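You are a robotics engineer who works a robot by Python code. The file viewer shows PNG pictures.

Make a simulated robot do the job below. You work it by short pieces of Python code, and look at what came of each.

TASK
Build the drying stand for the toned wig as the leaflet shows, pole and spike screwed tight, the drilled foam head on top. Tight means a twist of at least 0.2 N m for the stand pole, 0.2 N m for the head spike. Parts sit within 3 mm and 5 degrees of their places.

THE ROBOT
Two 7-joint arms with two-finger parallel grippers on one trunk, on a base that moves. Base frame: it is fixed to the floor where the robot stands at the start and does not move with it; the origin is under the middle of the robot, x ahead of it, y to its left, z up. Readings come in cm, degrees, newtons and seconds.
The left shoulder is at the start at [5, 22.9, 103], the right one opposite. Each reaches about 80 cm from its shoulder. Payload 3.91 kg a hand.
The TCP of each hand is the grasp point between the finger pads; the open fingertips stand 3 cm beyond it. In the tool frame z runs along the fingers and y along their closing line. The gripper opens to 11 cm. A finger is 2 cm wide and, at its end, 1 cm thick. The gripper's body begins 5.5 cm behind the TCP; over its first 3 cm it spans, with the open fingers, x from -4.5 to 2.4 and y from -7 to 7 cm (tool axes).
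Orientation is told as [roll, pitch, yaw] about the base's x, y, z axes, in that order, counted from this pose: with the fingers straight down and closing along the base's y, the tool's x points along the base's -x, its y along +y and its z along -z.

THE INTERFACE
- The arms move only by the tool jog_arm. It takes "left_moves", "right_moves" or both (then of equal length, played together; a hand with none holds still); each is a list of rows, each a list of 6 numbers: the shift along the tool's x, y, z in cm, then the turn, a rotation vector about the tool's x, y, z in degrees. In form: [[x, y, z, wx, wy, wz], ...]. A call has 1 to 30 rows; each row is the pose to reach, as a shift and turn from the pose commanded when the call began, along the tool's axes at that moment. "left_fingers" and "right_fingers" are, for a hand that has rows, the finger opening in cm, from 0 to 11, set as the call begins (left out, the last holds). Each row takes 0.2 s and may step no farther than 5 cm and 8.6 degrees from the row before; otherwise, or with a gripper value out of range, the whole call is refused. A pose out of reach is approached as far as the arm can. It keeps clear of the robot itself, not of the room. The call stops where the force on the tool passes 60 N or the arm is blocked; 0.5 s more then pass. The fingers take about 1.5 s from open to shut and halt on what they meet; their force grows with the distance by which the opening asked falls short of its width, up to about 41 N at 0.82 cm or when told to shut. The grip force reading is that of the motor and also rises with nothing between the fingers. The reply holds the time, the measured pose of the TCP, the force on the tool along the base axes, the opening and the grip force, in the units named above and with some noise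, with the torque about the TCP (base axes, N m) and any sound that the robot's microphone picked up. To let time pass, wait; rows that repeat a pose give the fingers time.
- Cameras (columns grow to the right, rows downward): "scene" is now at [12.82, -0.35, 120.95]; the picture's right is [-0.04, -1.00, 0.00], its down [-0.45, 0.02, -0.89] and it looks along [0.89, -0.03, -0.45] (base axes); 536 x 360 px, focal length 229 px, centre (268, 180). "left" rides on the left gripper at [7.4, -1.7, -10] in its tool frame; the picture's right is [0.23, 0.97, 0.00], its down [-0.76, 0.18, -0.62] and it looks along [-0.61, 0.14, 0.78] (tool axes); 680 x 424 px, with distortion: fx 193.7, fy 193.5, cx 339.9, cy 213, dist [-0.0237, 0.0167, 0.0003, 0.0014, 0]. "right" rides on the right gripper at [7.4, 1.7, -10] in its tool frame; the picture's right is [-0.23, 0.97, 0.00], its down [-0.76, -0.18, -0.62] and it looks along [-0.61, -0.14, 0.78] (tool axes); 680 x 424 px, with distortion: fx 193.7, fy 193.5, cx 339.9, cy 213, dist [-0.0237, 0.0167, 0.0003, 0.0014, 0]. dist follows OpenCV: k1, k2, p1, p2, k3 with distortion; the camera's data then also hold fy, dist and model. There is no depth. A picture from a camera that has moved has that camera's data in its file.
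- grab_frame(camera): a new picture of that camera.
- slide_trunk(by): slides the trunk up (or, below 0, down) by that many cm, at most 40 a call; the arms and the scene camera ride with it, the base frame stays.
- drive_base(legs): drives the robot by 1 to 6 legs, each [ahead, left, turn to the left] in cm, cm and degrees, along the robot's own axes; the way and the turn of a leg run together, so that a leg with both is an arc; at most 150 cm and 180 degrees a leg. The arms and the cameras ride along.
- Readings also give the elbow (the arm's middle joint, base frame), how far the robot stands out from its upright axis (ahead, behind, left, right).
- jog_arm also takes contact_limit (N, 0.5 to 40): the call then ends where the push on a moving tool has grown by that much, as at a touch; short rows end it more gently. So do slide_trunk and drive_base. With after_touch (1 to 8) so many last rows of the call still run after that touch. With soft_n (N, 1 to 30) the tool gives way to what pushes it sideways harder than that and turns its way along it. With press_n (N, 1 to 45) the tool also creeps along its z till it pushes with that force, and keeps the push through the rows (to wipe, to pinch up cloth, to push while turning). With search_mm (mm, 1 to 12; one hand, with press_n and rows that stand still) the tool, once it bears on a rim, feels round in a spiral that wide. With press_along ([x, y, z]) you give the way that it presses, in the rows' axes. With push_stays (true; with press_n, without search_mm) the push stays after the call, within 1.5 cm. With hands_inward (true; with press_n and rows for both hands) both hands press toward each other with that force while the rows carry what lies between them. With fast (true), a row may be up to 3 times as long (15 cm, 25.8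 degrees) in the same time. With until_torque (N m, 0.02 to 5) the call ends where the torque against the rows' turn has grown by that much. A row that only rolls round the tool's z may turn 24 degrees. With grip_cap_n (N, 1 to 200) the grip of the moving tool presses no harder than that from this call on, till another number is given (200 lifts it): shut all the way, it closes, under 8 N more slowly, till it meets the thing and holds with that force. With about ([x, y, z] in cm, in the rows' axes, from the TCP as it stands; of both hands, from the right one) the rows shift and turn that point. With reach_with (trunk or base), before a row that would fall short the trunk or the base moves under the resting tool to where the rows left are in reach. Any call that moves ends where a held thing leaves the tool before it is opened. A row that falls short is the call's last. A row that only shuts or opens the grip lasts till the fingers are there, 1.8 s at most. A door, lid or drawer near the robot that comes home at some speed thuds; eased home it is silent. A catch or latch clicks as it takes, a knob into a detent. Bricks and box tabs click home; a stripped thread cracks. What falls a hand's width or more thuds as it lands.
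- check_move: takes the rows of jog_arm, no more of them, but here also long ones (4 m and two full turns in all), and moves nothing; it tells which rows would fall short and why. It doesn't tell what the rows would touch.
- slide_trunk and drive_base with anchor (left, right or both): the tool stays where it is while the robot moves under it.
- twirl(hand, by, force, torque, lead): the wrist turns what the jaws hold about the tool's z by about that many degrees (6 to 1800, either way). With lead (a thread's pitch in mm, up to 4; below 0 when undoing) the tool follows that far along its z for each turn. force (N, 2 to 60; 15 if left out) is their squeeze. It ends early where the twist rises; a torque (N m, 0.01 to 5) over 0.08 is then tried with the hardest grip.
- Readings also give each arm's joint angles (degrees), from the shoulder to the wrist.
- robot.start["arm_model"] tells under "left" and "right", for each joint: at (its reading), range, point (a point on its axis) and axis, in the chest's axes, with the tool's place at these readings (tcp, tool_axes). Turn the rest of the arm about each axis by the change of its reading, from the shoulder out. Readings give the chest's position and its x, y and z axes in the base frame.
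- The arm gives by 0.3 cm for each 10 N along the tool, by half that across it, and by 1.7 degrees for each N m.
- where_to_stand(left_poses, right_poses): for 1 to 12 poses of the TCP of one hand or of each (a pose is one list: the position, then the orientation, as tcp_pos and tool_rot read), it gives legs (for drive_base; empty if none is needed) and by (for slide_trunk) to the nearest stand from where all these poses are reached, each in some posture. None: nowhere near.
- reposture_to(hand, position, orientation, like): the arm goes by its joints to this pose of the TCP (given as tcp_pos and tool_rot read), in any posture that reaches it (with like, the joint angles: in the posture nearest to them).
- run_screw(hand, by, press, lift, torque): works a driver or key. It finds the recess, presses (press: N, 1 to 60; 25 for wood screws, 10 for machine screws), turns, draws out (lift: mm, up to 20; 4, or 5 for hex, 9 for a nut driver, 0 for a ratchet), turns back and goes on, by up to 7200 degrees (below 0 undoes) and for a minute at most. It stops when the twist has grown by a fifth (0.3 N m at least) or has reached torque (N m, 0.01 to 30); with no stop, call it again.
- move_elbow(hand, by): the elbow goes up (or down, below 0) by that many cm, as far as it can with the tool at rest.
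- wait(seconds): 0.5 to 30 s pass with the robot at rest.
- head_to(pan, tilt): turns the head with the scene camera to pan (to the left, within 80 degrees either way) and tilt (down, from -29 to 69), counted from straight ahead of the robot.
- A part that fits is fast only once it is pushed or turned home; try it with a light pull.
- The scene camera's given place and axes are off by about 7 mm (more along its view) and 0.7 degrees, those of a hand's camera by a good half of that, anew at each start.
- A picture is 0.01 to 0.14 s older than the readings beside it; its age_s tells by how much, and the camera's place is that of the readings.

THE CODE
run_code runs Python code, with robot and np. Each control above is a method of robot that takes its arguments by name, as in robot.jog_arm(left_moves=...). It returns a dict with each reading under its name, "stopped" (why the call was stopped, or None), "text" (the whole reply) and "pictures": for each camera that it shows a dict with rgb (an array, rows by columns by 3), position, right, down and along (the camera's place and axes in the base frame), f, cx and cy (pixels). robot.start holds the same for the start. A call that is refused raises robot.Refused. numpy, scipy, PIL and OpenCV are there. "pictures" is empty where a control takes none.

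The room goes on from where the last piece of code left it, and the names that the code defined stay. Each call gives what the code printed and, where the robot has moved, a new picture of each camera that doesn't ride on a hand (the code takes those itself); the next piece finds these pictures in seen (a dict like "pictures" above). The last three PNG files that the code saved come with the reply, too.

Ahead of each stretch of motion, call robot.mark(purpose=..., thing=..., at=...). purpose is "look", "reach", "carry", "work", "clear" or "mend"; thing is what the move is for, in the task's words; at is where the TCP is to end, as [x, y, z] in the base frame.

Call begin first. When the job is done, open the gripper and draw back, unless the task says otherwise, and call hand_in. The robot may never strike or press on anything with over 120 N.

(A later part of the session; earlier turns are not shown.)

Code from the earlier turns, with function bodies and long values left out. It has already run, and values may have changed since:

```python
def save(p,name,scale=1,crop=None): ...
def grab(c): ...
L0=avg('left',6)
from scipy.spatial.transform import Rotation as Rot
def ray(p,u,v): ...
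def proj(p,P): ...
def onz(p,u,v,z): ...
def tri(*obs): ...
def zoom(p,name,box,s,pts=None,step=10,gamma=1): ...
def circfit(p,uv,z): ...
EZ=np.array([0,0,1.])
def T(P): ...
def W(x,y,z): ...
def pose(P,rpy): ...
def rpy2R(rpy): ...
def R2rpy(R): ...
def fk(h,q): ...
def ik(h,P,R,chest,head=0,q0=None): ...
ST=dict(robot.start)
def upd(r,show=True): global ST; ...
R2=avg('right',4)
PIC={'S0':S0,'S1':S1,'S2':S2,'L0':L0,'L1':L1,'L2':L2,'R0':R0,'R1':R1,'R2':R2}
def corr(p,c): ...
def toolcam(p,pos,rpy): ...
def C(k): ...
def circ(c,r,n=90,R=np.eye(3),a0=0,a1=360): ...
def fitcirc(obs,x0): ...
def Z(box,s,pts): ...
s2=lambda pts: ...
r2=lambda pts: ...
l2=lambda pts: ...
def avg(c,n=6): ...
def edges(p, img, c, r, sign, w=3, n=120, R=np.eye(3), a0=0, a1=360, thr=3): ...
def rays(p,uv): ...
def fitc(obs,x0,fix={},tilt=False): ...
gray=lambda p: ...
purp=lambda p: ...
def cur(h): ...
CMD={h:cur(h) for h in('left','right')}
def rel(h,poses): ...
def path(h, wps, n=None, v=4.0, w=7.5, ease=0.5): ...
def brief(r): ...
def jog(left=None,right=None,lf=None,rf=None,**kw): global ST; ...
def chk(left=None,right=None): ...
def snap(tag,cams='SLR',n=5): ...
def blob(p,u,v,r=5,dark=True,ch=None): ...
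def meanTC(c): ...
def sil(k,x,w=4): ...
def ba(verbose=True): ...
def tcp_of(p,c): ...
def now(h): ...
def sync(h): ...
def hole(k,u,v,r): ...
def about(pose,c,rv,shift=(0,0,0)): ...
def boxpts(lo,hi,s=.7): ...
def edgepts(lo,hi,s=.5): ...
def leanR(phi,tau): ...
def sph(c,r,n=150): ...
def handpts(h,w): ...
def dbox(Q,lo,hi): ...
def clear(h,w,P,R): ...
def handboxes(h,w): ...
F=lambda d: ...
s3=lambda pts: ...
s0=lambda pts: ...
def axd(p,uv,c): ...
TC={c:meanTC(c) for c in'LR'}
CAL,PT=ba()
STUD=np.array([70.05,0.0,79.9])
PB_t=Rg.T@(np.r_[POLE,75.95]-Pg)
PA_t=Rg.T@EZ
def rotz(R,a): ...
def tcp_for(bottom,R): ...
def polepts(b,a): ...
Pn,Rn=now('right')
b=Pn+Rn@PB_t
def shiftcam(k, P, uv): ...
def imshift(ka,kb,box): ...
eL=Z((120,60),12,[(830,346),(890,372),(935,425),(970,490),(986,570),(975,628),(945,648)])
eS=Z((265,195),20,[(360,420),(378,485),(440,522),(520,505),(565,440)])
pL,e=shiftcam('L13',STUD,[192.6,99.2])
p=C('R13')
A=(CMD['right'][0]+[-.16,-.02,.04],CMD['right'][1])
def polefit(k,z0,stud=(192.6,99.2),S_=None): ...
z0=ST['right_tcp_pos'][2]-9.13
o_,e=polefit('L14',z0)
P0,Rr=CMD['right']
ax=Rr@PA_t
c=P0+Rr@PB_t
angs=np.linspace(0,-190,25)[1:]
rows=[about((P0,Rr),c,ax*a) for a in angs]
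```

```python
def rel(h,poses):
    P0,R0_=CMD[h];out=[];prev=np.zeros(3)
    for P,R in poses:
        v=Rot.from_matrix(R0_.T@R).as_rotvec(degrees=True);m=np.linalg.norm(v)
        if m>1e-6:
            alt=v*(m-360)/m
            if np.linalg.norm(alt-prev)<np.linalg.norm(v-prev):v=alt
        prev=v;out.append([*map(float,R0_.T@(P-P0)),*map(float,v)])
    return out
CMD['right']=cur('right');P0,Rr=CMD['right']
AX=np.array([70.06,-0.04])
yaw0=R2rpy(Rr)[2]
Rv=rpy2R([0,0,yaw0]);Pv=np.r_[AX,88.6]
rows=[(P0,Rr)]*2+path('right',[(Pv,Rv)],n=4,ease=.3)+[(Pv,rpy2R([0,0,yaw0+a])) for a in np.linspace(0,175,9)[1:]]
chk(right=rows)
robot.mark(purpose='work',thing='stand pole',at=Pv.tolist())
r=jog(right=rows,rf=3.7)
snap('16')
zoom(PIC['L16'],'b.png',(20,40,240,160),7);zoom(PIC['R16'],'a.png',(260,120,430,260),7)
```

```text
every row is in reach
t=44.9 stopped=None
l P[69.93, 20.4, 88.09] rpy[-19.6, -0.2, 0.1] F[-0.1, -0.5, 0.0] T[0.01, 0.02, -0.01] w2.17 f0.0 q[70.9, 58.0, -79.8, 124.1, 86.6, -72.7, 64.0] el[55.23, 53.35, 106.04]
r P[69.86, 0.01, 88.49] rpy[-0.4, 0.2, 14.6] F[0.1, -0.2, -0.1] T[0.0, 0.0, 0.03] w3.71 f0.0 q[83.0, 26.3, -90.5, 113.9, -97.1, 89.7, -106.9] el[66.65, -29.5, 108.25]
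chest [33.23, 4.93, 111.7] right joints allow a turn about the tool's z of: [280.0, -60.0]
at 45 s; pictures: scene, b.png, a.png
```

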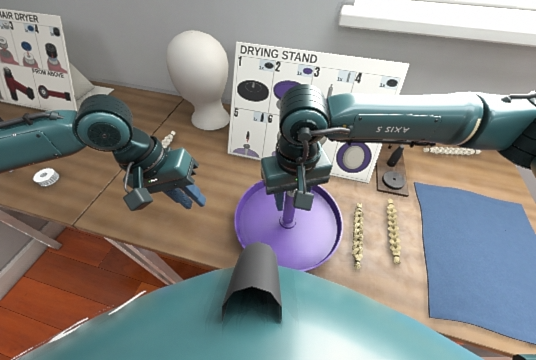

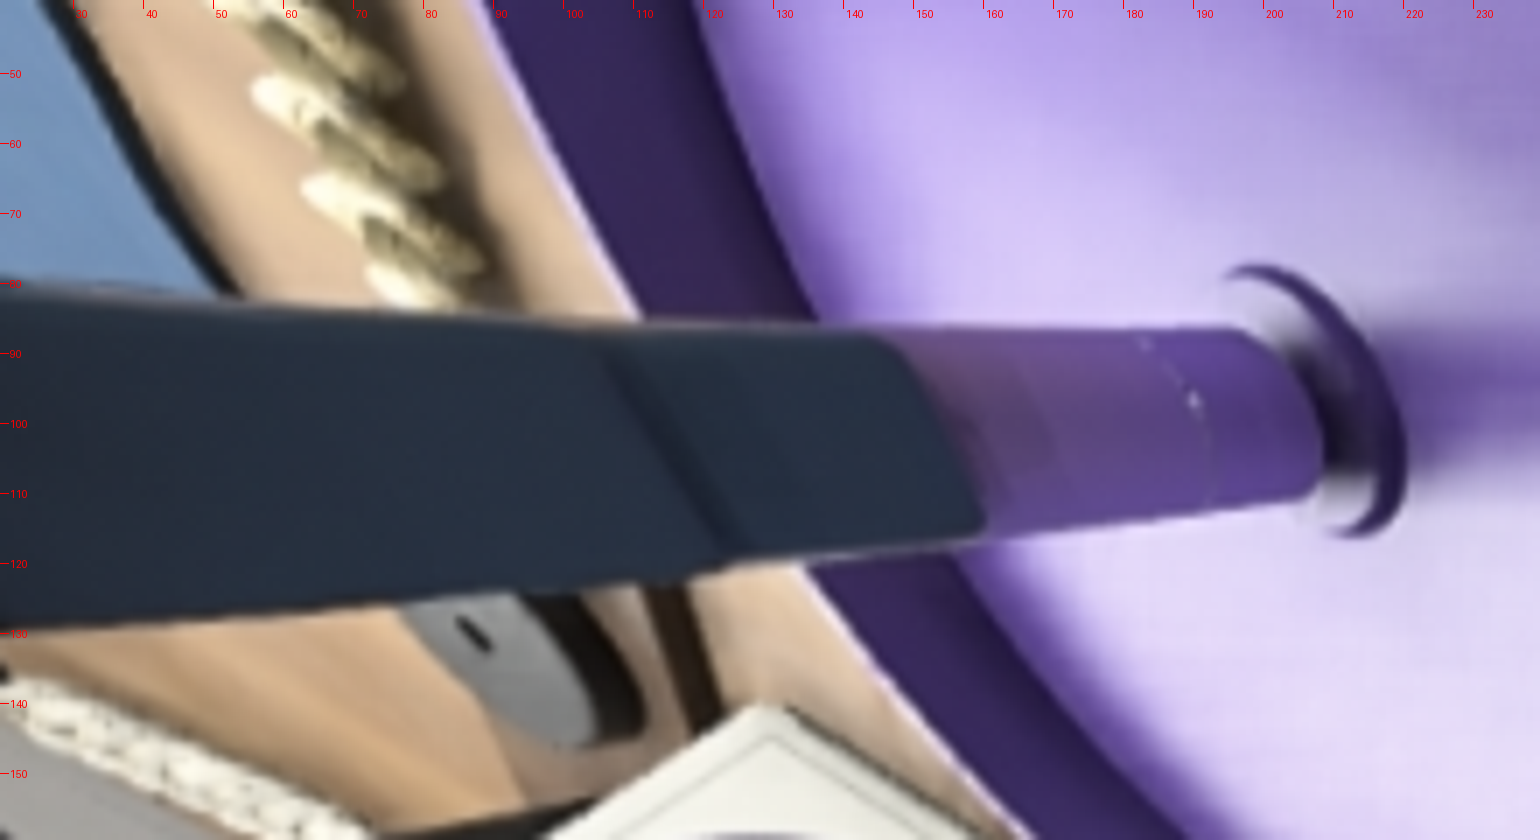

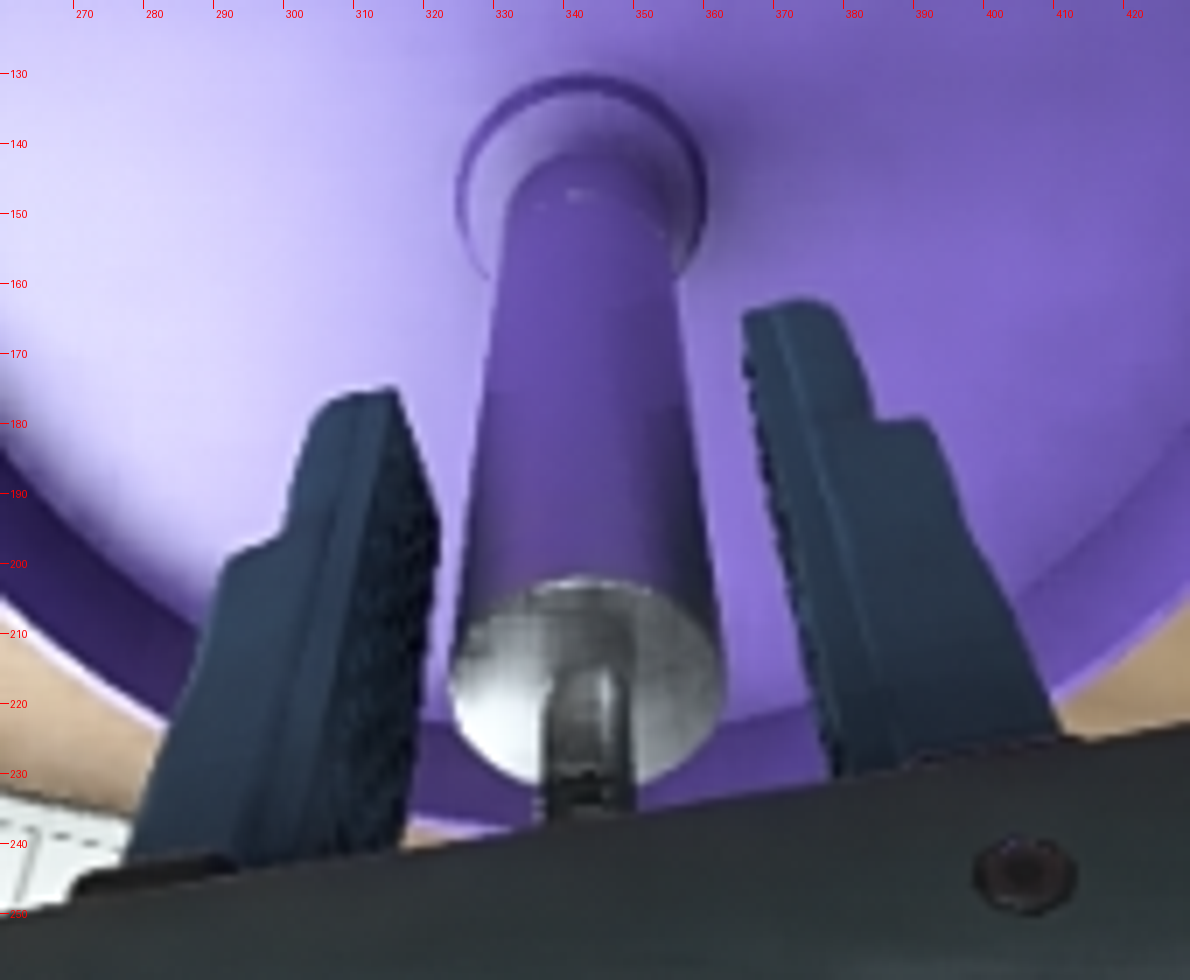

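```python
def TCc(k):
    q=corr(TC[k[0]],CAL[k[0]]);q['rgb']=PIC[k]['rgb'];return q
p=TCc('R16')
e=Z((260,120),7,[(450,682),(470,630),(520,592),(585,577),(660,595),(712,640),(726,695),(700,750),(650,782),(520,778),(470,735)])
x,er=fitc([(p,e)],[0,0,-1.5,1.207],fix={3:1.207});print(x,er)
e=edges(p,gray(p),x[:3],1.207,0,w=2);x,er=fitc([(p,e)],x,fix={3:1.207});print(x,er)
eb=Z((260,120),7,[(463,200),(480,140),(530,100),(585,90),(650,108),(690,160),(697,210)])
print('boss',fitc([(p,eb)],[0,0,10.2,1.85],fix={2:10.2}))
eb=Z((260,120),7,[(508,205),(530,170),(582,150),(635,168),(660,205)])
print('bottom',fitc([(p,eb)],[0,0,9.45,1.2],fix={2:9.45,3:1.207}))
```

```text
[-0.024  0.019 -1.621  1.207  0.     0.   ] 0.013
[-0.019  0.014 -1.632  1.207  0.     0.   ] 0.018
boss (array([-0.105, -0.014, 10.2  ,  1.836,  0.   ,  0.   ]), np.float64(0.01))
bottom (array([-0.154,  0.026,  9.45 ,  1.207,  0.   ,  0.   ]), np.float64(0.002))
at 45 s; pictures: none, as the robot has not moved
```

```python
robot.mark(purpose='work',thing='stand pole',at=[*AX,87.9])
r=robot.twirl(hand='right',by=1800,force=15,torque=.32,lead=1.25);ST=r;brief(r)
CMD['right']=cur('right')
snap('17')
zoom(PIC['L17'],'b.png',(20,40,240,160),7);zoom(PIC['R17'],'a.png',(260,120,430,260),7)
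```

```text
t=106.0 stopped=None
l P[69.92, 20.39, 88.1] rpy[-19.6, -0.2, 0.1] F[-0.2, 0.5, 0.2] T[0.01, 0.03, -0.04] w2.17 f0.1 q[70.9, 58.0, -79.8, 124.1, 86.5, -72.6, 64.0] el[55.24, 53.28, 106.55]
r P[70.07, 0.04, 87.87] rpy[0.8, 0.2, 114.1] F[0.2, -0.4, 0.4] T[0.01, -0.03, 0.03] w3.87 f0.0 q[65.4, 23.9, -72.7, 112.9, -108.0, 105.0, 149.4] el[65.22, -28.73, 100.18]
chest [33.26, 4.94, 111.73] left_mean force: [-0.23, -0.11, 0.1] | right_mean force: [0.03, -0.23, -0.2] | fingers rolled: 1160.0 | strokes: 7
at 106 s; pictures: scene, b.png, a.png
```

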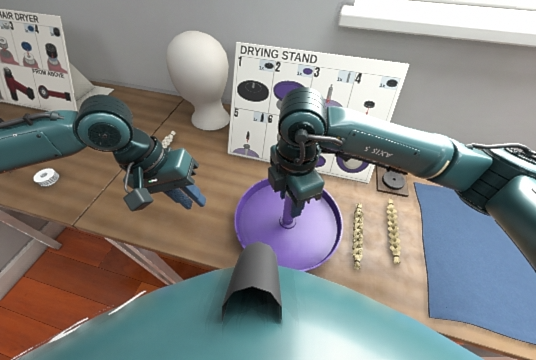

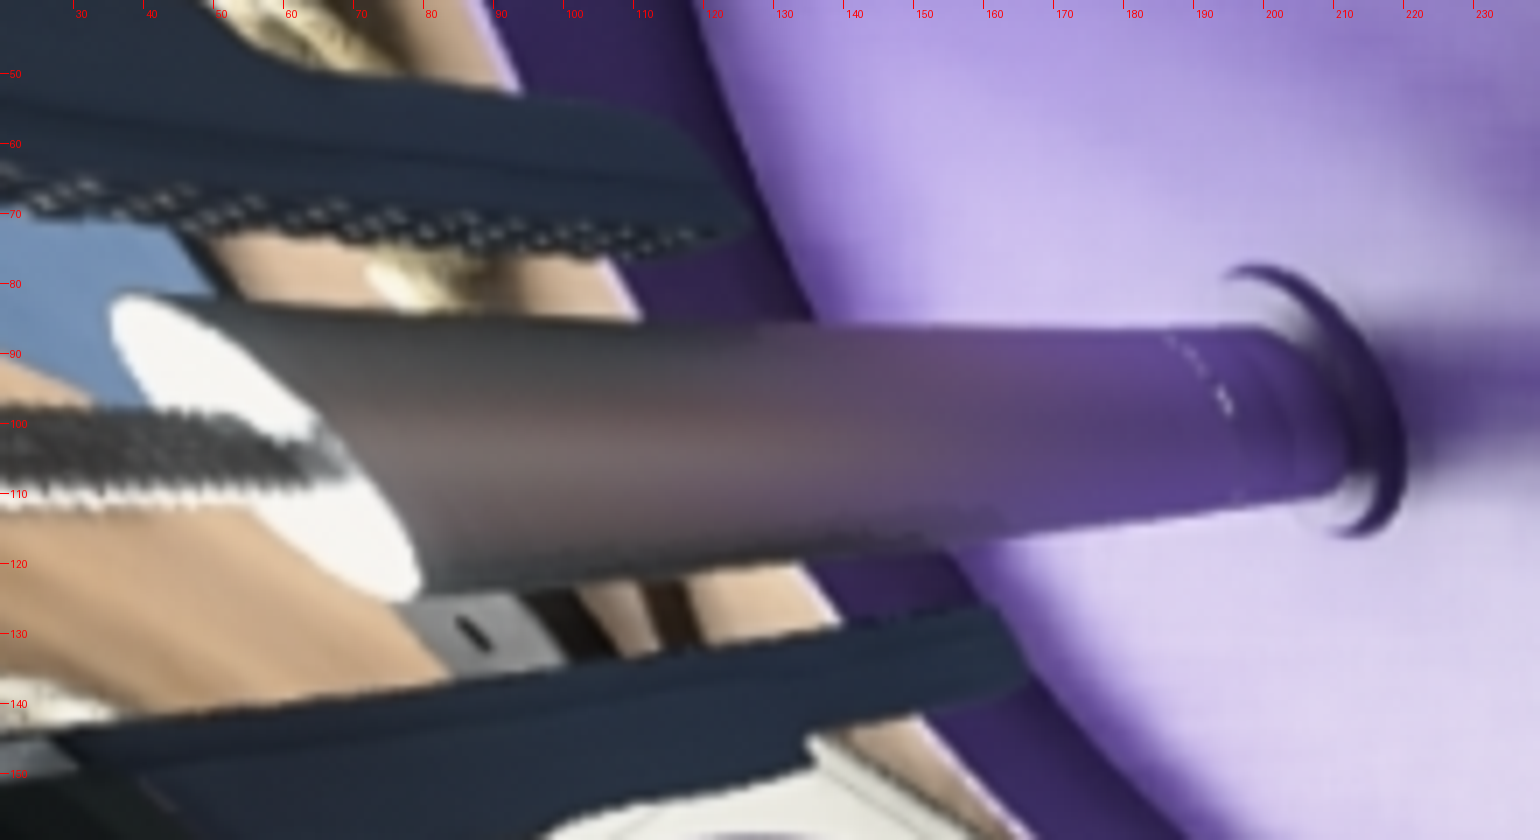

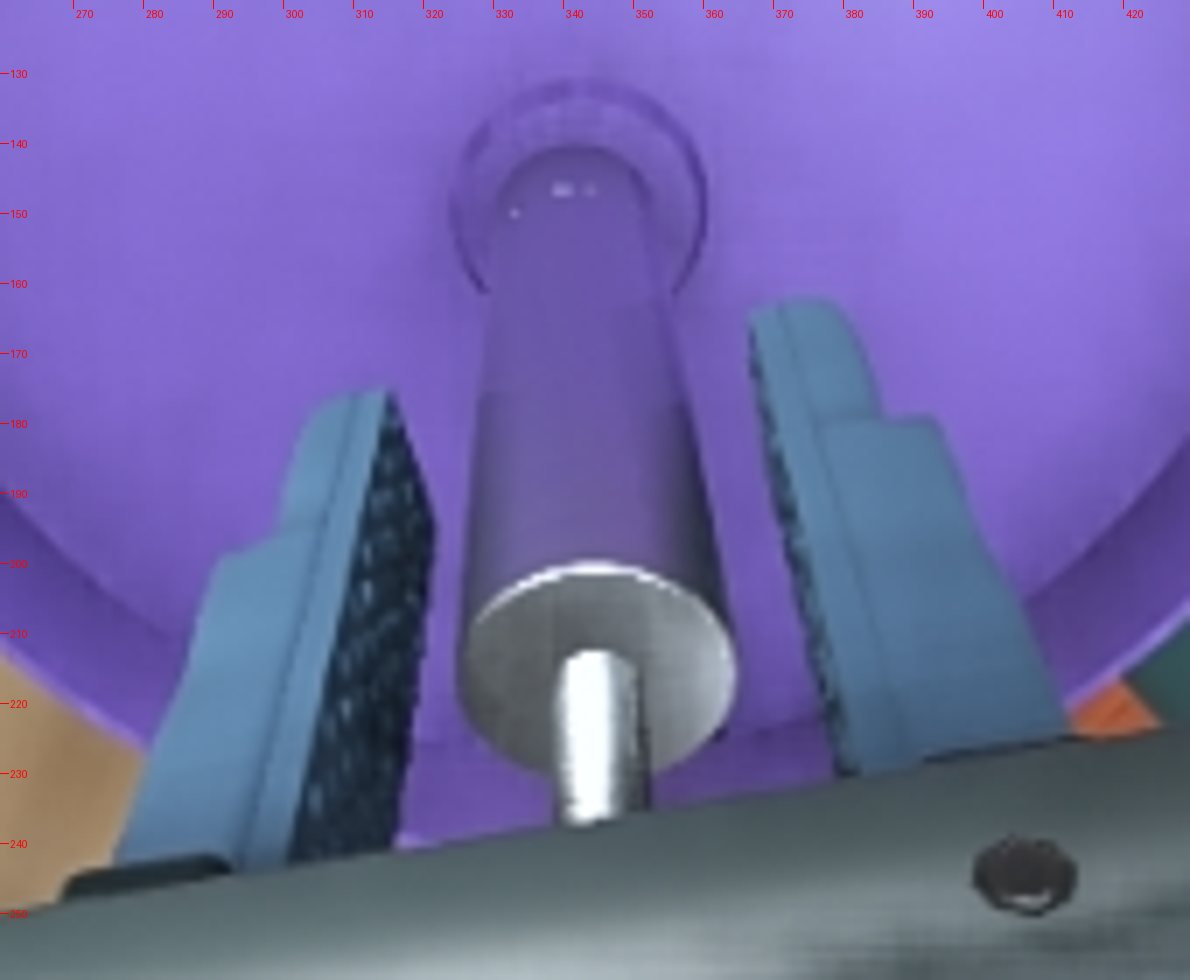

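```python
print([l for l in r['text'].split('\n')][-6:])
r=robot.twirl(hand='right',by=1000,force=15,torque=.32,lead=1.25);ST=r;brief(r)
CMD['right']=cur('right')
snap('18')
zoom(PIC['L18'],'b.png',(20,40,240,160),7);zoom(PIC['R18'],'a.png',(260,120,430,260),7)
```

```text
['stands out: [43.0, 29.5, 54.4, 39.9]', 'chest position: [33.26, 4.94, 111.73]', 'chest axes: [[1.0, 0.0015, 0.0], [-0.0015, 1.0, 0.0], [0.0, 0.0, 1.0]]', 'head pan, tilt: [-0.1, 51.9]', 'fingers rolled: 1160.0', 'strokes: 7']
t=130.3 stopped=the twist at the wrist rose to the torque asked for
l P[69.92, 20.39, 88.1] rpy[-19.6, -0.2, 0.1] F[-0.9, -0.4, -0.3] T[0.0, 0.01, -0.02] w2.17 f0.0 q[70.9, 58.0, -79.8, 124.1, 86.5, -72.6, 64.0] el[55.24, 53.28, 106.55]
r P[69.92, -0.03, 88.02] rpy[0.1, -0.6, 157.0] F[-0.2, 0.8, 0.3] T[-0.02, -0.02, -0.02] w3.85 f0.0 q[67.7, 24.9, -75.3, 113.3, -106.2, 102.0, 107.2] el[65.1, -29.15, 101.24]
chest [33.26, 4.94, 111.73] left_mean force: [0.18, -0.02, 0.13] | right_mean force: [-0.04, 0.33, 0.03] | fingers rolled: 140.0 | strokes: 3 | stopped: the twist at the wrist rose to the torque asked for
at 130 s; pictures: scene, b.png, a.png
```

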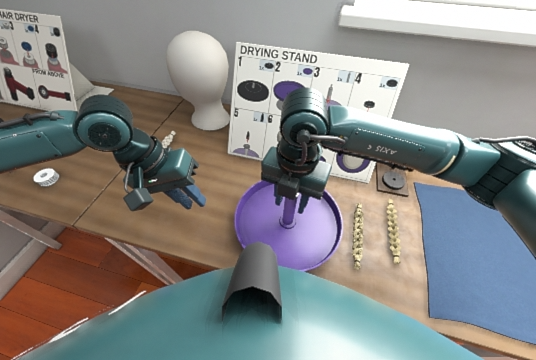

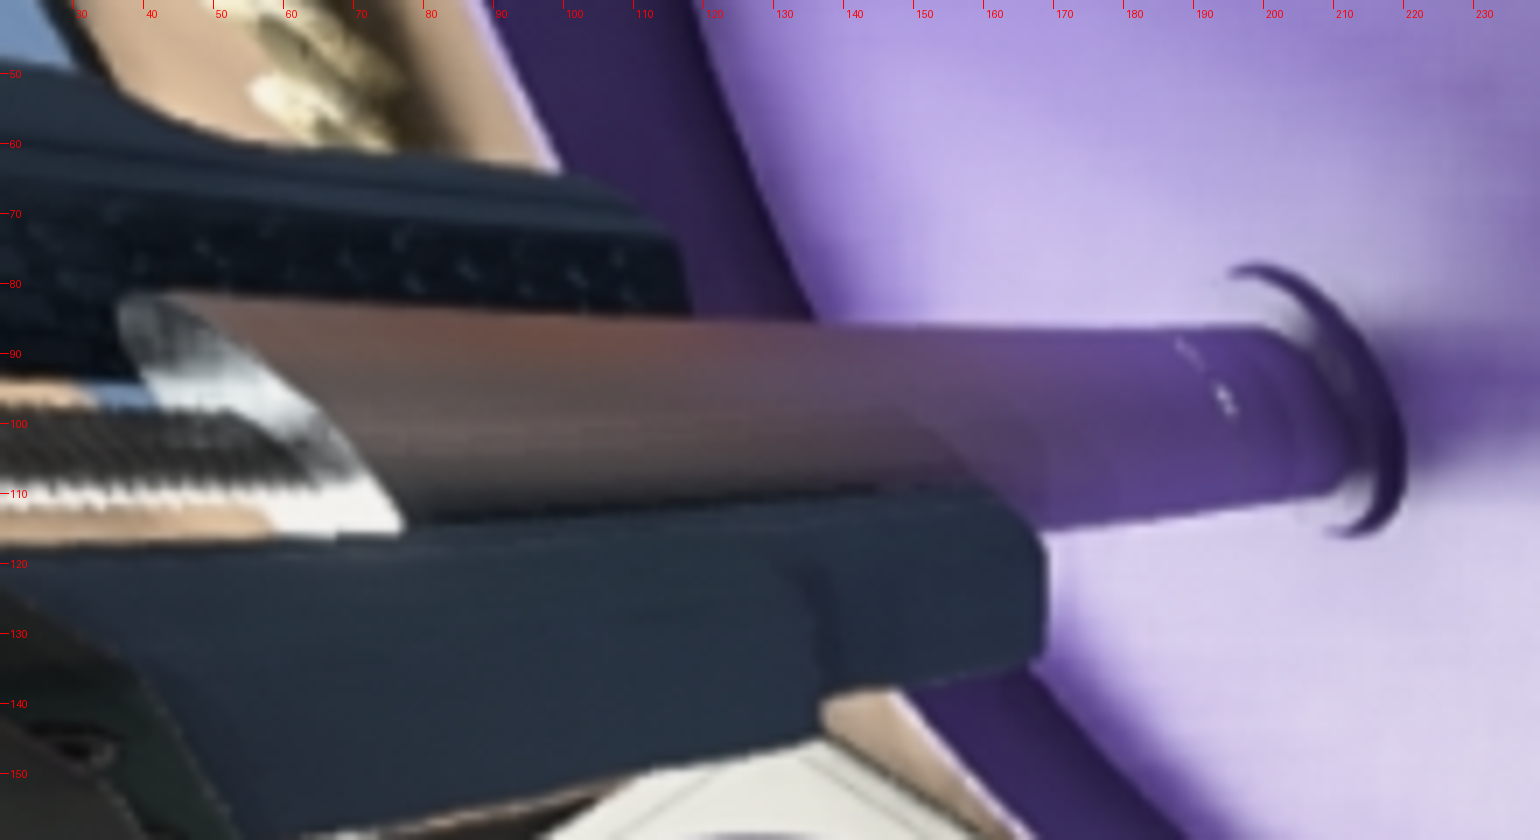

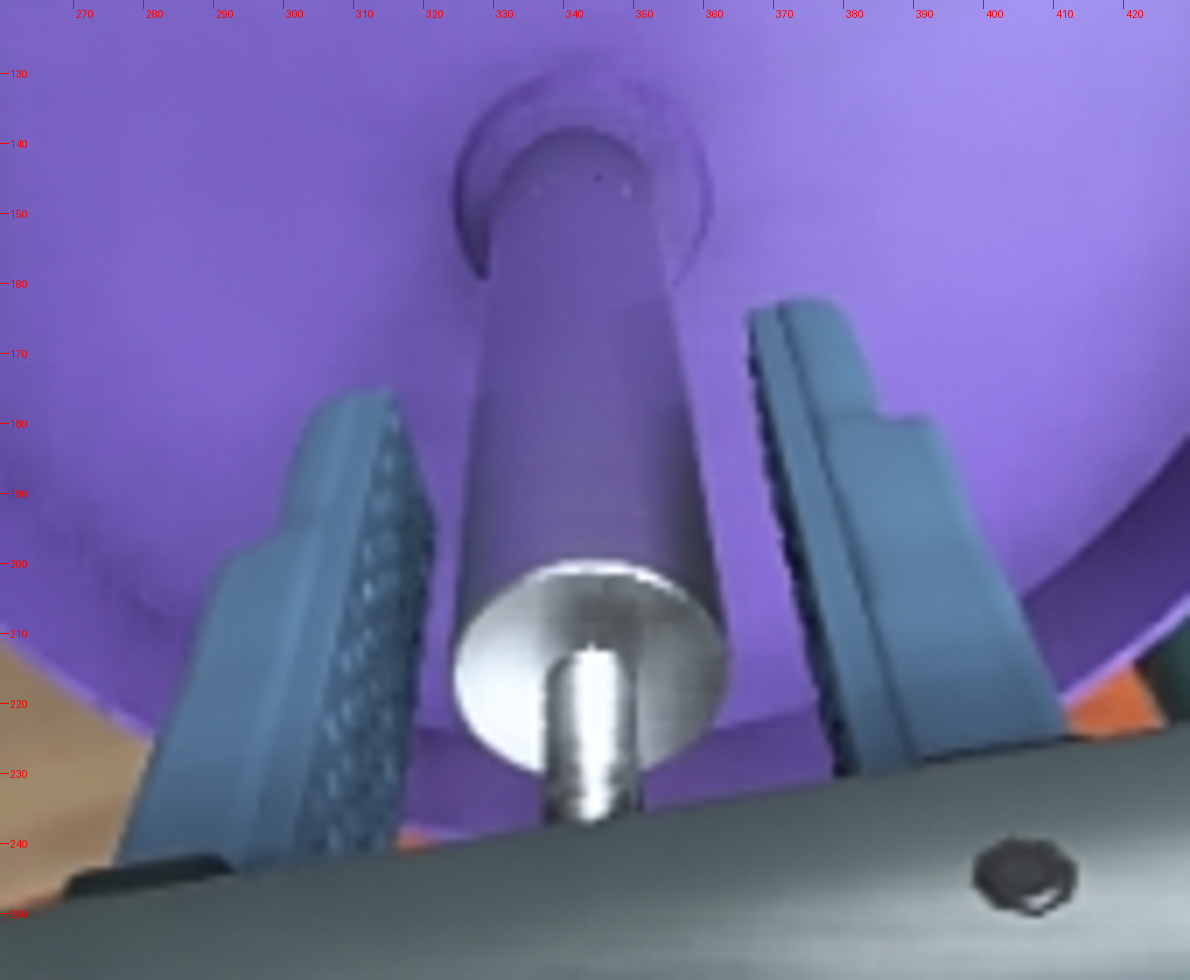

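```python
pL,_=shiftcam('L18',STUD,[192.6,99.2])
zoom(PIC['L18'],'a.png',(185,70,230,122),20,np.vstack([proj(pL,circ([*STUD[:2],78.5],1.207,40)),proj(pL,circ([*STUD[:2],78.5],1.85,60)),proj(pL,circ([*STUD[:2],78.1],1.85,60))]),step=5,gamma=.6)
p=TCc('R18')
e=Z((260,120),7,[(453,675),(480,612),(530,575),(590,560),(660,578),(712,622),(729,685),(705,742),(660,768),(520,768),(470,728)])
x,er=fitc([(p,e)],[0,0,-1.5,1.207],fix={3:1.207});x,er=fitc([(p,edges(p,gray(p),x[:3],1.207,0,w=2))],x,fix={3:1.207});print(x,er)
Pn,Rn=now('right');print(Pn,Pn+Rn@x[:3])
# disc size
ks=['S2','R2','L1','L8','S8']
x=[83.66,-29.76,77.16,2.8]
for it in range(3):
    x,e=fitc([(C(k),edges(C(k),gray(C(k)),x[:3],x[3],-1,w=2,thr=8)) for k in ks],x[:4]);
print(x,e,T(x[:3]))
zoom(R2,'b.png',(265,160,315,230),16,proj(C('R2'),np.vstack([circ(x[:3],x[3],40),circ([*x[:2],75.95],x[3],40),circ([90.16,-31.31,75.95],1.15,20),circ([90.16,-31.31,80],1.15,20),circ([90.16,-31.31,83.1],.5,12)])),step=5)
zoom(L0,'c.png',(40,170,115,245),14,proj(C('L0'),np.vstack([circ(x[:3],x[3],40),circ([*x[:2],75.95],x[3],40),circ([90.16,-31.31,75.95],1.15,20),circ([90.16,-31.31,80],1.15,20),circ([90.16,-31.31,83.1],.5,12)])),step=5)
```

```text
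[-0.008  0.053 -1.472  1.207  0.     0.   ] 0.017
[69.91275757  0.11118288 87.82683528] [6.99042578e+01 6.45602355e-02 8.92990483e+01]
[ 83.552 -29.717  76.965   2.657   0.      0.   ] 0.035 [88.47 -6.15 76.96]
at 130 s; pictures: a.png, b.png, c.png
```

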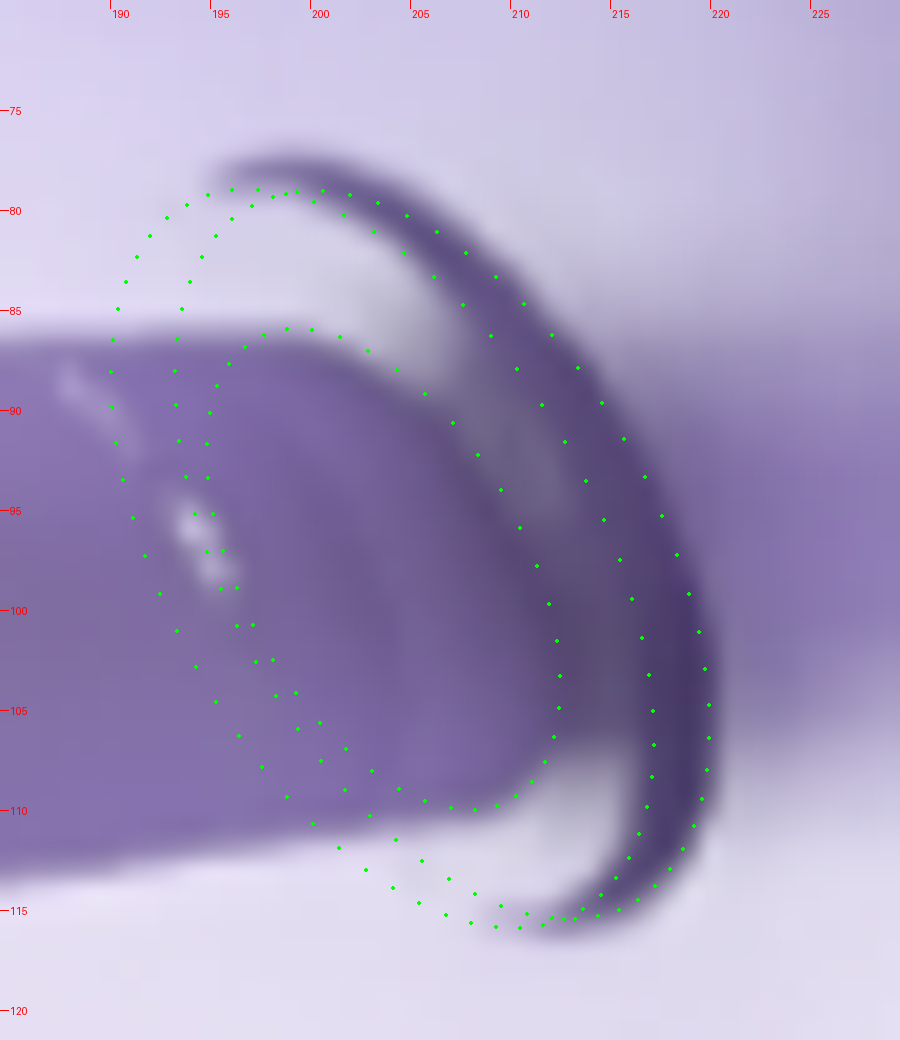

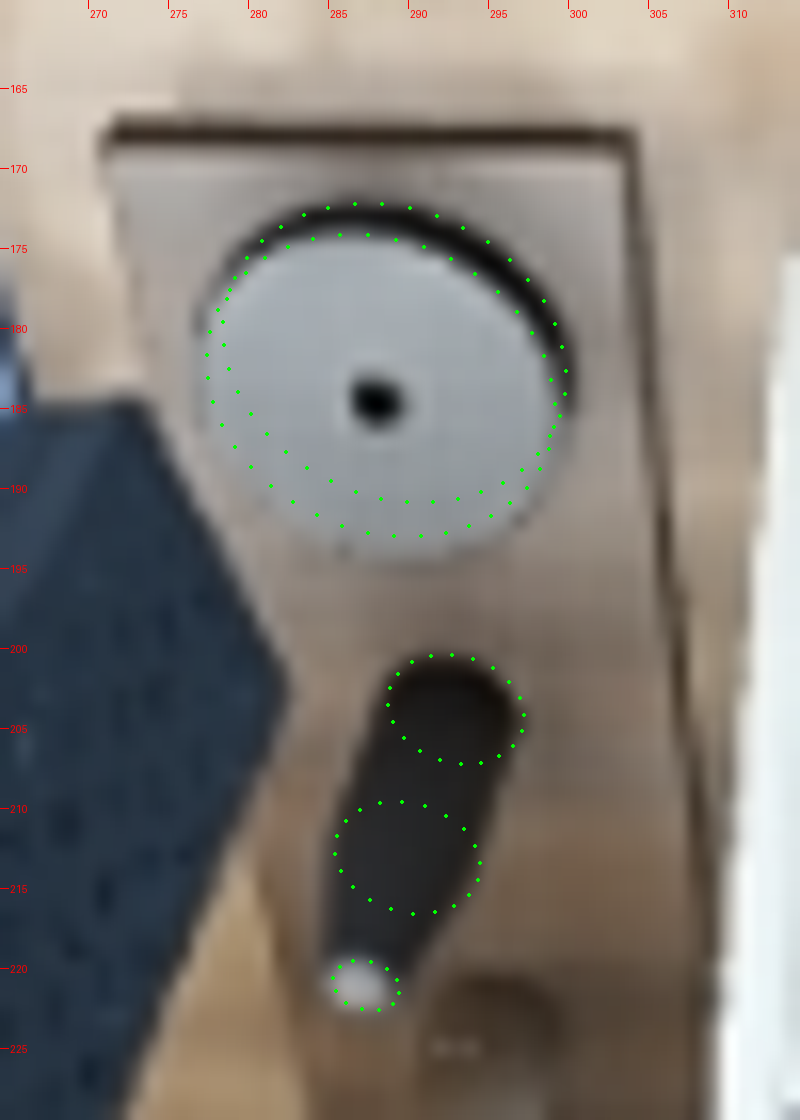

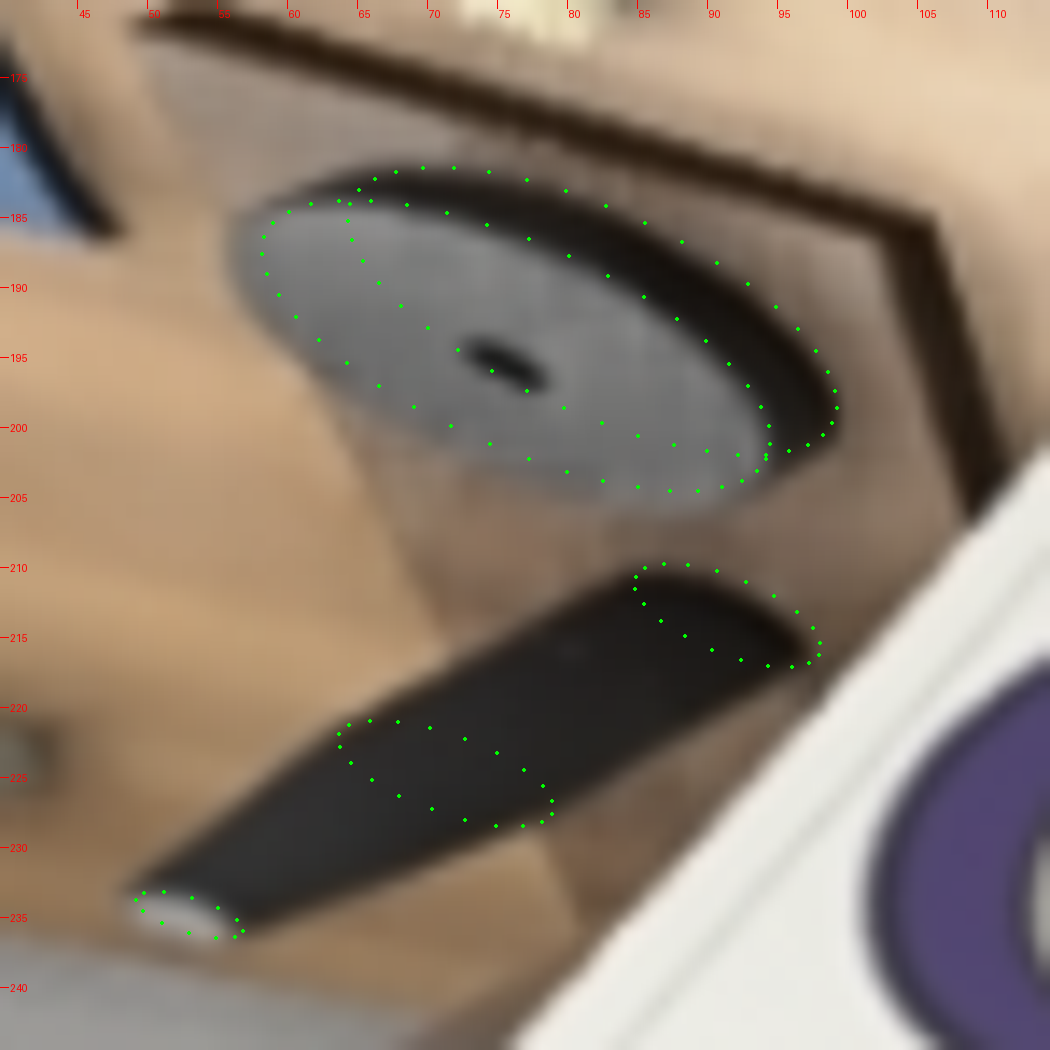

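```python
def handboxes(h,w):
    sy=1.9 if h=='right' else -1.9
    return [((-1,w/2,0),(1,w/2+1,3)),((-1,-w/2-1,0),(1,-w/2,3)),((-1,w/2,-5.5),(1,w/2+1.6,0)),((-1,-w/2-1.6,-5.5),(1,-w/2,0)),
     ((-2.5,-max(5.8,w/2+1.6),-7.5),(2.5,max(5.8,w/2+1.6),-5.5)),((-2.6,-5.8,-11.3),(2.6,5.8,-7.5)),((-4.6,-4,-12),(-2.5,4,-7.5)),((6.2,sy-1.9,-12.8),(9.8,sy+1.9,-9)),((-3.5,-3.5,-16),(3.5,3.5,-11.3))]
SPK=np.array([90.16,-31.31]);DSC=np.array([83.66,-29.76])
def dspike(w,P,R):
    X=handpts('right',w)@R.T+P;r=np.linalg.norm(X[:,:2]-SPK,axis=1)-np.interp(X[:,2],[80.2,83.1],[1.2,.55]);return np.hypot(np.maximum(r,0),np.maximum(X[:,2]-83.1,0)).min().round(1)
ch=np.array(ST['chest position']);qr=ST['right_joint angles']
for phi in(45,60,75,90,110,125,140,155):
    R=leanR(phi,0);P=np.r_[DSC,79.3];print(phi,clear('right',7,P,R)['leaf'],dspike(7,P,R),ik('right',P,R,ch,0,qr)[:2],'| spike grasp',clear('right',4,np.r_[SPK,80.3],R)['leaf'],ik('right',np.r_[SPK,80.3],R,ch,0,qr)[:2])
```

```text
45 2.5 2.5 (array([  44.,   45.,  -42.,   82., -122.,   95.,  172.]), np.float64(0.0)) | spike grasp 0.0 (array([  64.,   41.,  -64.,   59., -111.,   87.,  165.]), np.float64(0.0))
60 2.9 1.4 (array([  57.,   52.,  -64.,   82., -110.,   86.,  162.]), np.float64(0.0)) | spike grasp 0.0 (array([  64.,   41.,  -65.,   59., -110.,   86.,  150.]), np.float64(0.0))
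75 2.5 0.4 (array([  58.,   52.,  -66.,   82., -109.,   85.,  147.]), np.float64(0.0)) | spike grasp 0.7 (array([  65.,   41.,  -66.,   59., -109.,   86.,  135.]), np.float64(0.0))
90 1.6 0.4 (array([  59.,   52.,  -67.,   82., -108.,   85.,  132.]), np.float64(0.0)) | spike grasp 1.3 (array([  65.,   42.,  -68.,   59., -108.,   85.,  120.]), np.float64(0.0))
110 1.7 0.4 (array([  60.,   52.,  -69.,   82., -107.,   84.,  112.]), np.float64(0.0)) | spike grasp 0.2 (array([  66.,   42.,  -69.,   59., -107.,   85.,  101.]), np.float64(0.0))
125 0.8 1.5 (array([  60.,   53.,  -70.,   82., -107.,   83.,   97.]), np.float64(0.0)) | spike grasp 0.0 (array([  67.,   42.,  -70.,   59., -107.,   85.,   86.]), np.float64(0.0))
140 1.1 2.6 (array([  61.,   53.,  -71.,   82., -106.,   83.,   83.]), np.float64(0.0)) | spike grasp 0.0 (array([  67.,   42.,  -71.,   59., -106.,   84.,   71.]), np.float64(0.0))
155 1.1 3.4 (array([  62.,   53.,  -72.,   82., -106.,   83.,   68.]), np.float64(0.0)) | spike grasp 0.0 (array([  67.,   42.,  -72.,   59., -106.,   84.,   56.]), np.float64(0.0))
at 130 s; pictures: none, as the robot has not moved
```

```python
CMD['right']=cur('right');P0,Rr=CMD['right']
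RD=leanR(60,0);DG=np.r_[DSC,79.3]
pr=path('right',[(P0+Rr[:,0]*3.5+EZ*1.2,rpy2R([0,0,152])),(W(80,-2,89.5),rpy2R([0,0,85])),(DG+[0,0,3.6],RD)],v=3,ease=.35)
for P,R in pr:
    X=handpts('right',7)@R.T+P;dp=np.hypot(np.maximum(np.linalg.norm(X[:,:2]-AX,axis=1)-np.where(X[:,2]>89.7,.4,1.2),0),np.maximum(X[:,2]-92.2,0)).min()
    print(T(P),clear('right',7,P,R)['leaf'],dspike(7,P,R),round(dp,1))
chk(right=pr)
```

```text
[69.49 18.69 88.79] 17.5 28.9 2.1
[71.02 18.12 89.2 ] 16.5 27.8 2.6
[71.96 16.84 89.27] 16.0 26.3 3.2
[72.96 15.01 89.33] 14.8 24.8 4.5
[73.98 12.67 89.38] 13.6 23.4 6.0
[75.02  9.95 89.42] 12.3 21.7 8.0
[76.07  7.02 89.46] 11.2 20.4 10.7
[77.12  4.09 89.48] 10.0 17.8 13.5
[78.18  1.41 89.49] 8.9 14.9 16.0
[79.23 -0.8  89.5 ] 8.0 12.6 17.9
[80.3  -2.36 89.47] 7.3 10.8 19.2
[81.57 -3.54 88.94] 6.2 9.2 20.5
[83.04 -4.48 87.93] 5.6 7.5 21.7
[84.56 -5.18 86.65] 5.6 5.6 23.1
[86.05 -5.67 85.3 ] 5.2 3.9 24.1
[87.41 -5.99 84.01] 4.3 2.5 24.3
[88.58 -6.17 82.9 ] 3.9 1.6 25.2
every row is in reach
at 130 s; pictures: scene
```

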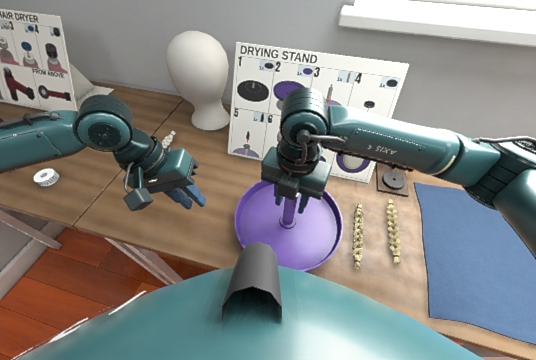

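```python
robot.mark(purpose='reach',thing='neck disc',at=DG.tolist())
r=jog(right=pr,rf=7.0)
snap('19')
p=TCc('R19');Pn,Rn=cur('right')
d0=Rn.T@(np.r_[DSC,77.15]-Pn);s0_=Rn.T@(np.r_[SPK,83.1]-Pn)
zoom(PIC['R19'],'a.png',(220,90,480,270),6,proj(p,np.vstack([circ(d0,2.8,40),[d0],[s0_]])))
zoom(PIC['S19'],'b.png',(220,130,460,280),6)
```

```text
t=134.4 stopped=None
l P[69.93, 20.39, 88.1] rpy[-19.6, -0.2, 0.1] F[0.2, -0.2, -0.2] T[0.0, -0.01, 0.05] w2.17 f0.1 q[71.1, 58.1, -79.7, 124.2, 86.8, -72.8, 64.0] el[55.19, 53.03, 106.17]
r P[83.67, -29.8, 82.87] rpy[0.0, 0.0, 44.5] F[0.8, -0.5, 0.1] T[0.02, -0.01, 0.01] w7.01 f0.1 q[62.8, 54.0, -67.4, 84.2, -105.5, 88.3, 162.8] el[55.68, -41.63, 103.19]
chest [33.18, 5.07, 111.56] right joints allow a turn about the tool's z of: [10.0, -330.0]
at 134 s; pictures: scene, a.png, b.png
```

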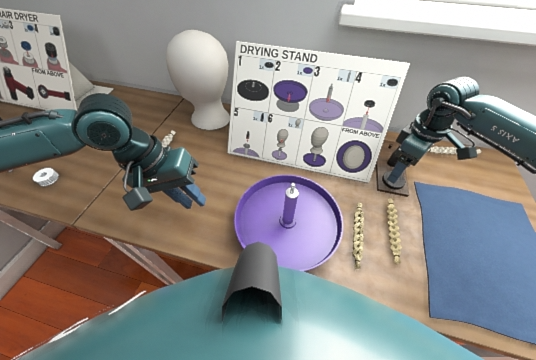

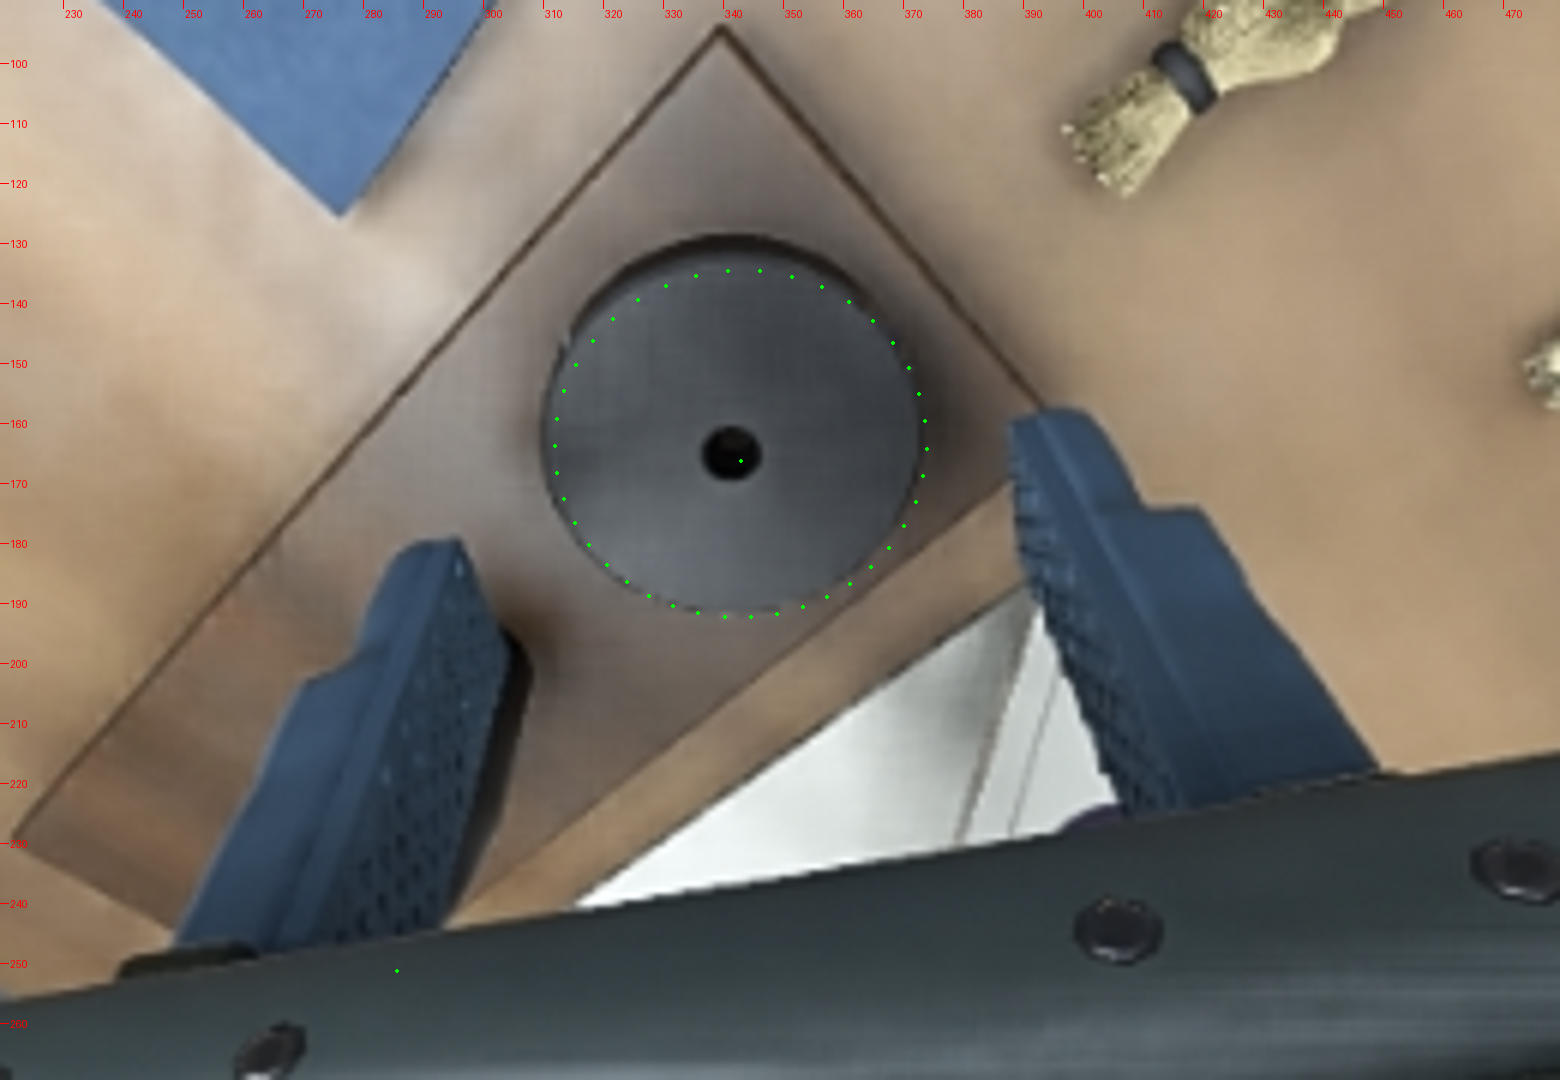

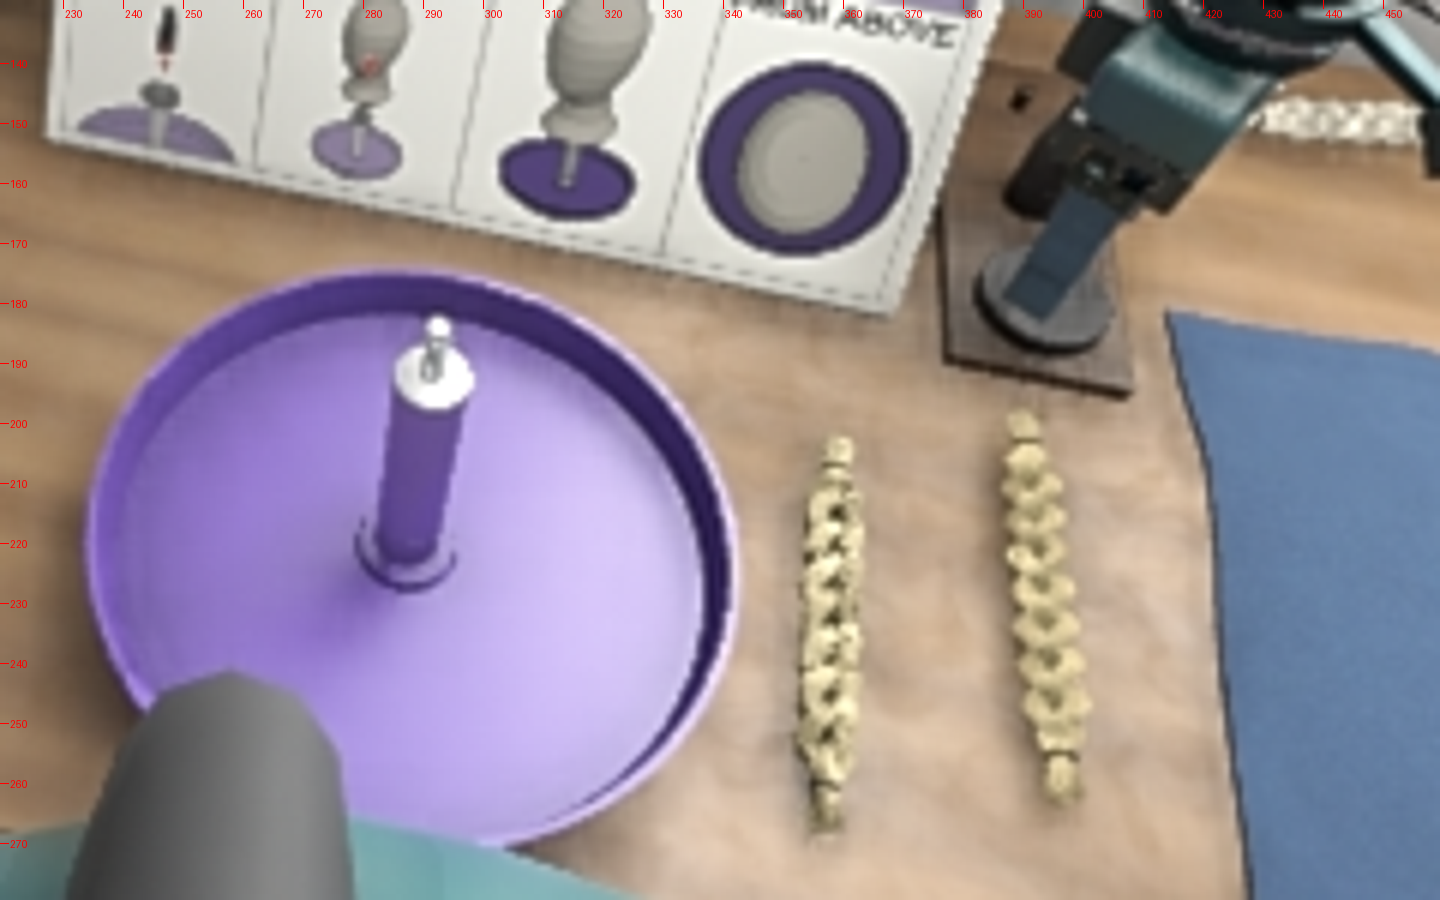

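```python
p=TCc('R19');uv=blob(PIC['R19'],341.3,165,8);ht=onz(p,*uv,d0[2]);print(uv,ht,d0)
Pc,Rc=CMD['right'];DG=Pc+Rc@np.array([ht[0],ht[1],d0[2]-2.15]);print(DG)
r=jog(right=path('right',[(DG,Rc)],v=1.2),contact_limit=6)
if r['stopped'] is None: jog(right=[CMD['right']],rf=0)
snap('20','R');p=TCc('R20')
zoom(PIC['R20'],'a.png',(260,120,430,260),7)
```

```text
(np.float64(341.41), np.float64(165.17)) [ 0.11852235 -0.07471819  5.72      ] [-0.02090387  0.03553911  5.72      ]
[ 83.6275966  -29.89630985  79.33      ]
t=136.2 stopped=None
l P[69.93, 20.39, 88.1] rpy[-19.6, -0.2, 0.1] F[0.0, 0.9, -0.2] T[0.0, 0.02, -0.01] w2.17 f0.1 q[71.1, 58.1, -79.7, 124.2, 86.8, -72.8, 64.0] el[55.19, 53.03, 106.17]
r P[83.78, -29.91, 79.33] rpy[0.0, 0.0, 44.6] F[0.4, -0.4, 0.0] T[0.0, 0.01, 0.03] w7.01 f0.1 q[59.6, 52.6, -68.5, 81.4, -107.2, 84.0, 161.7] el[56.29, -41.19, 102.01]
chest [33.18, 5.07, 111.56] right joints allow a turn about the tool's z of: [10.0, -330.0]
t=137.2 stopped=None
l P[69.93, 20.39, 88.1] rpy[-19.6, -0.2, 0.1] F[-0.3, -1.6, 0.2] T[0.01, 0.03, 0.0] w2.17 f0.0 q[71.1, 58.0, -79.7, 124.2, 86.8, -72.8, 64.0] el[55.19, 53.03, 106.17]
r P[83.78, -29.91, 79.32] rpy[0.0, 0.0, 44.6] F[-0.6, 0.3, -0.2] T[-0.02, 0.01, 0.02] w5.69 f40.7 q[59.6, 52.6, -68.5, 81.4, -107.2, 84.0, 161.7] el[56.29, -41.19, 102.01]
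chest [33.17, 5.07, 111.56] left_mean force: [0.17, -0.22, 0.08] | right_mean force: [0.13, -0.29, 0.04] | right joints allow a turn about the tool's z of: [10.0, -330.0]
at 137 s; pictures: scene, a.png
```

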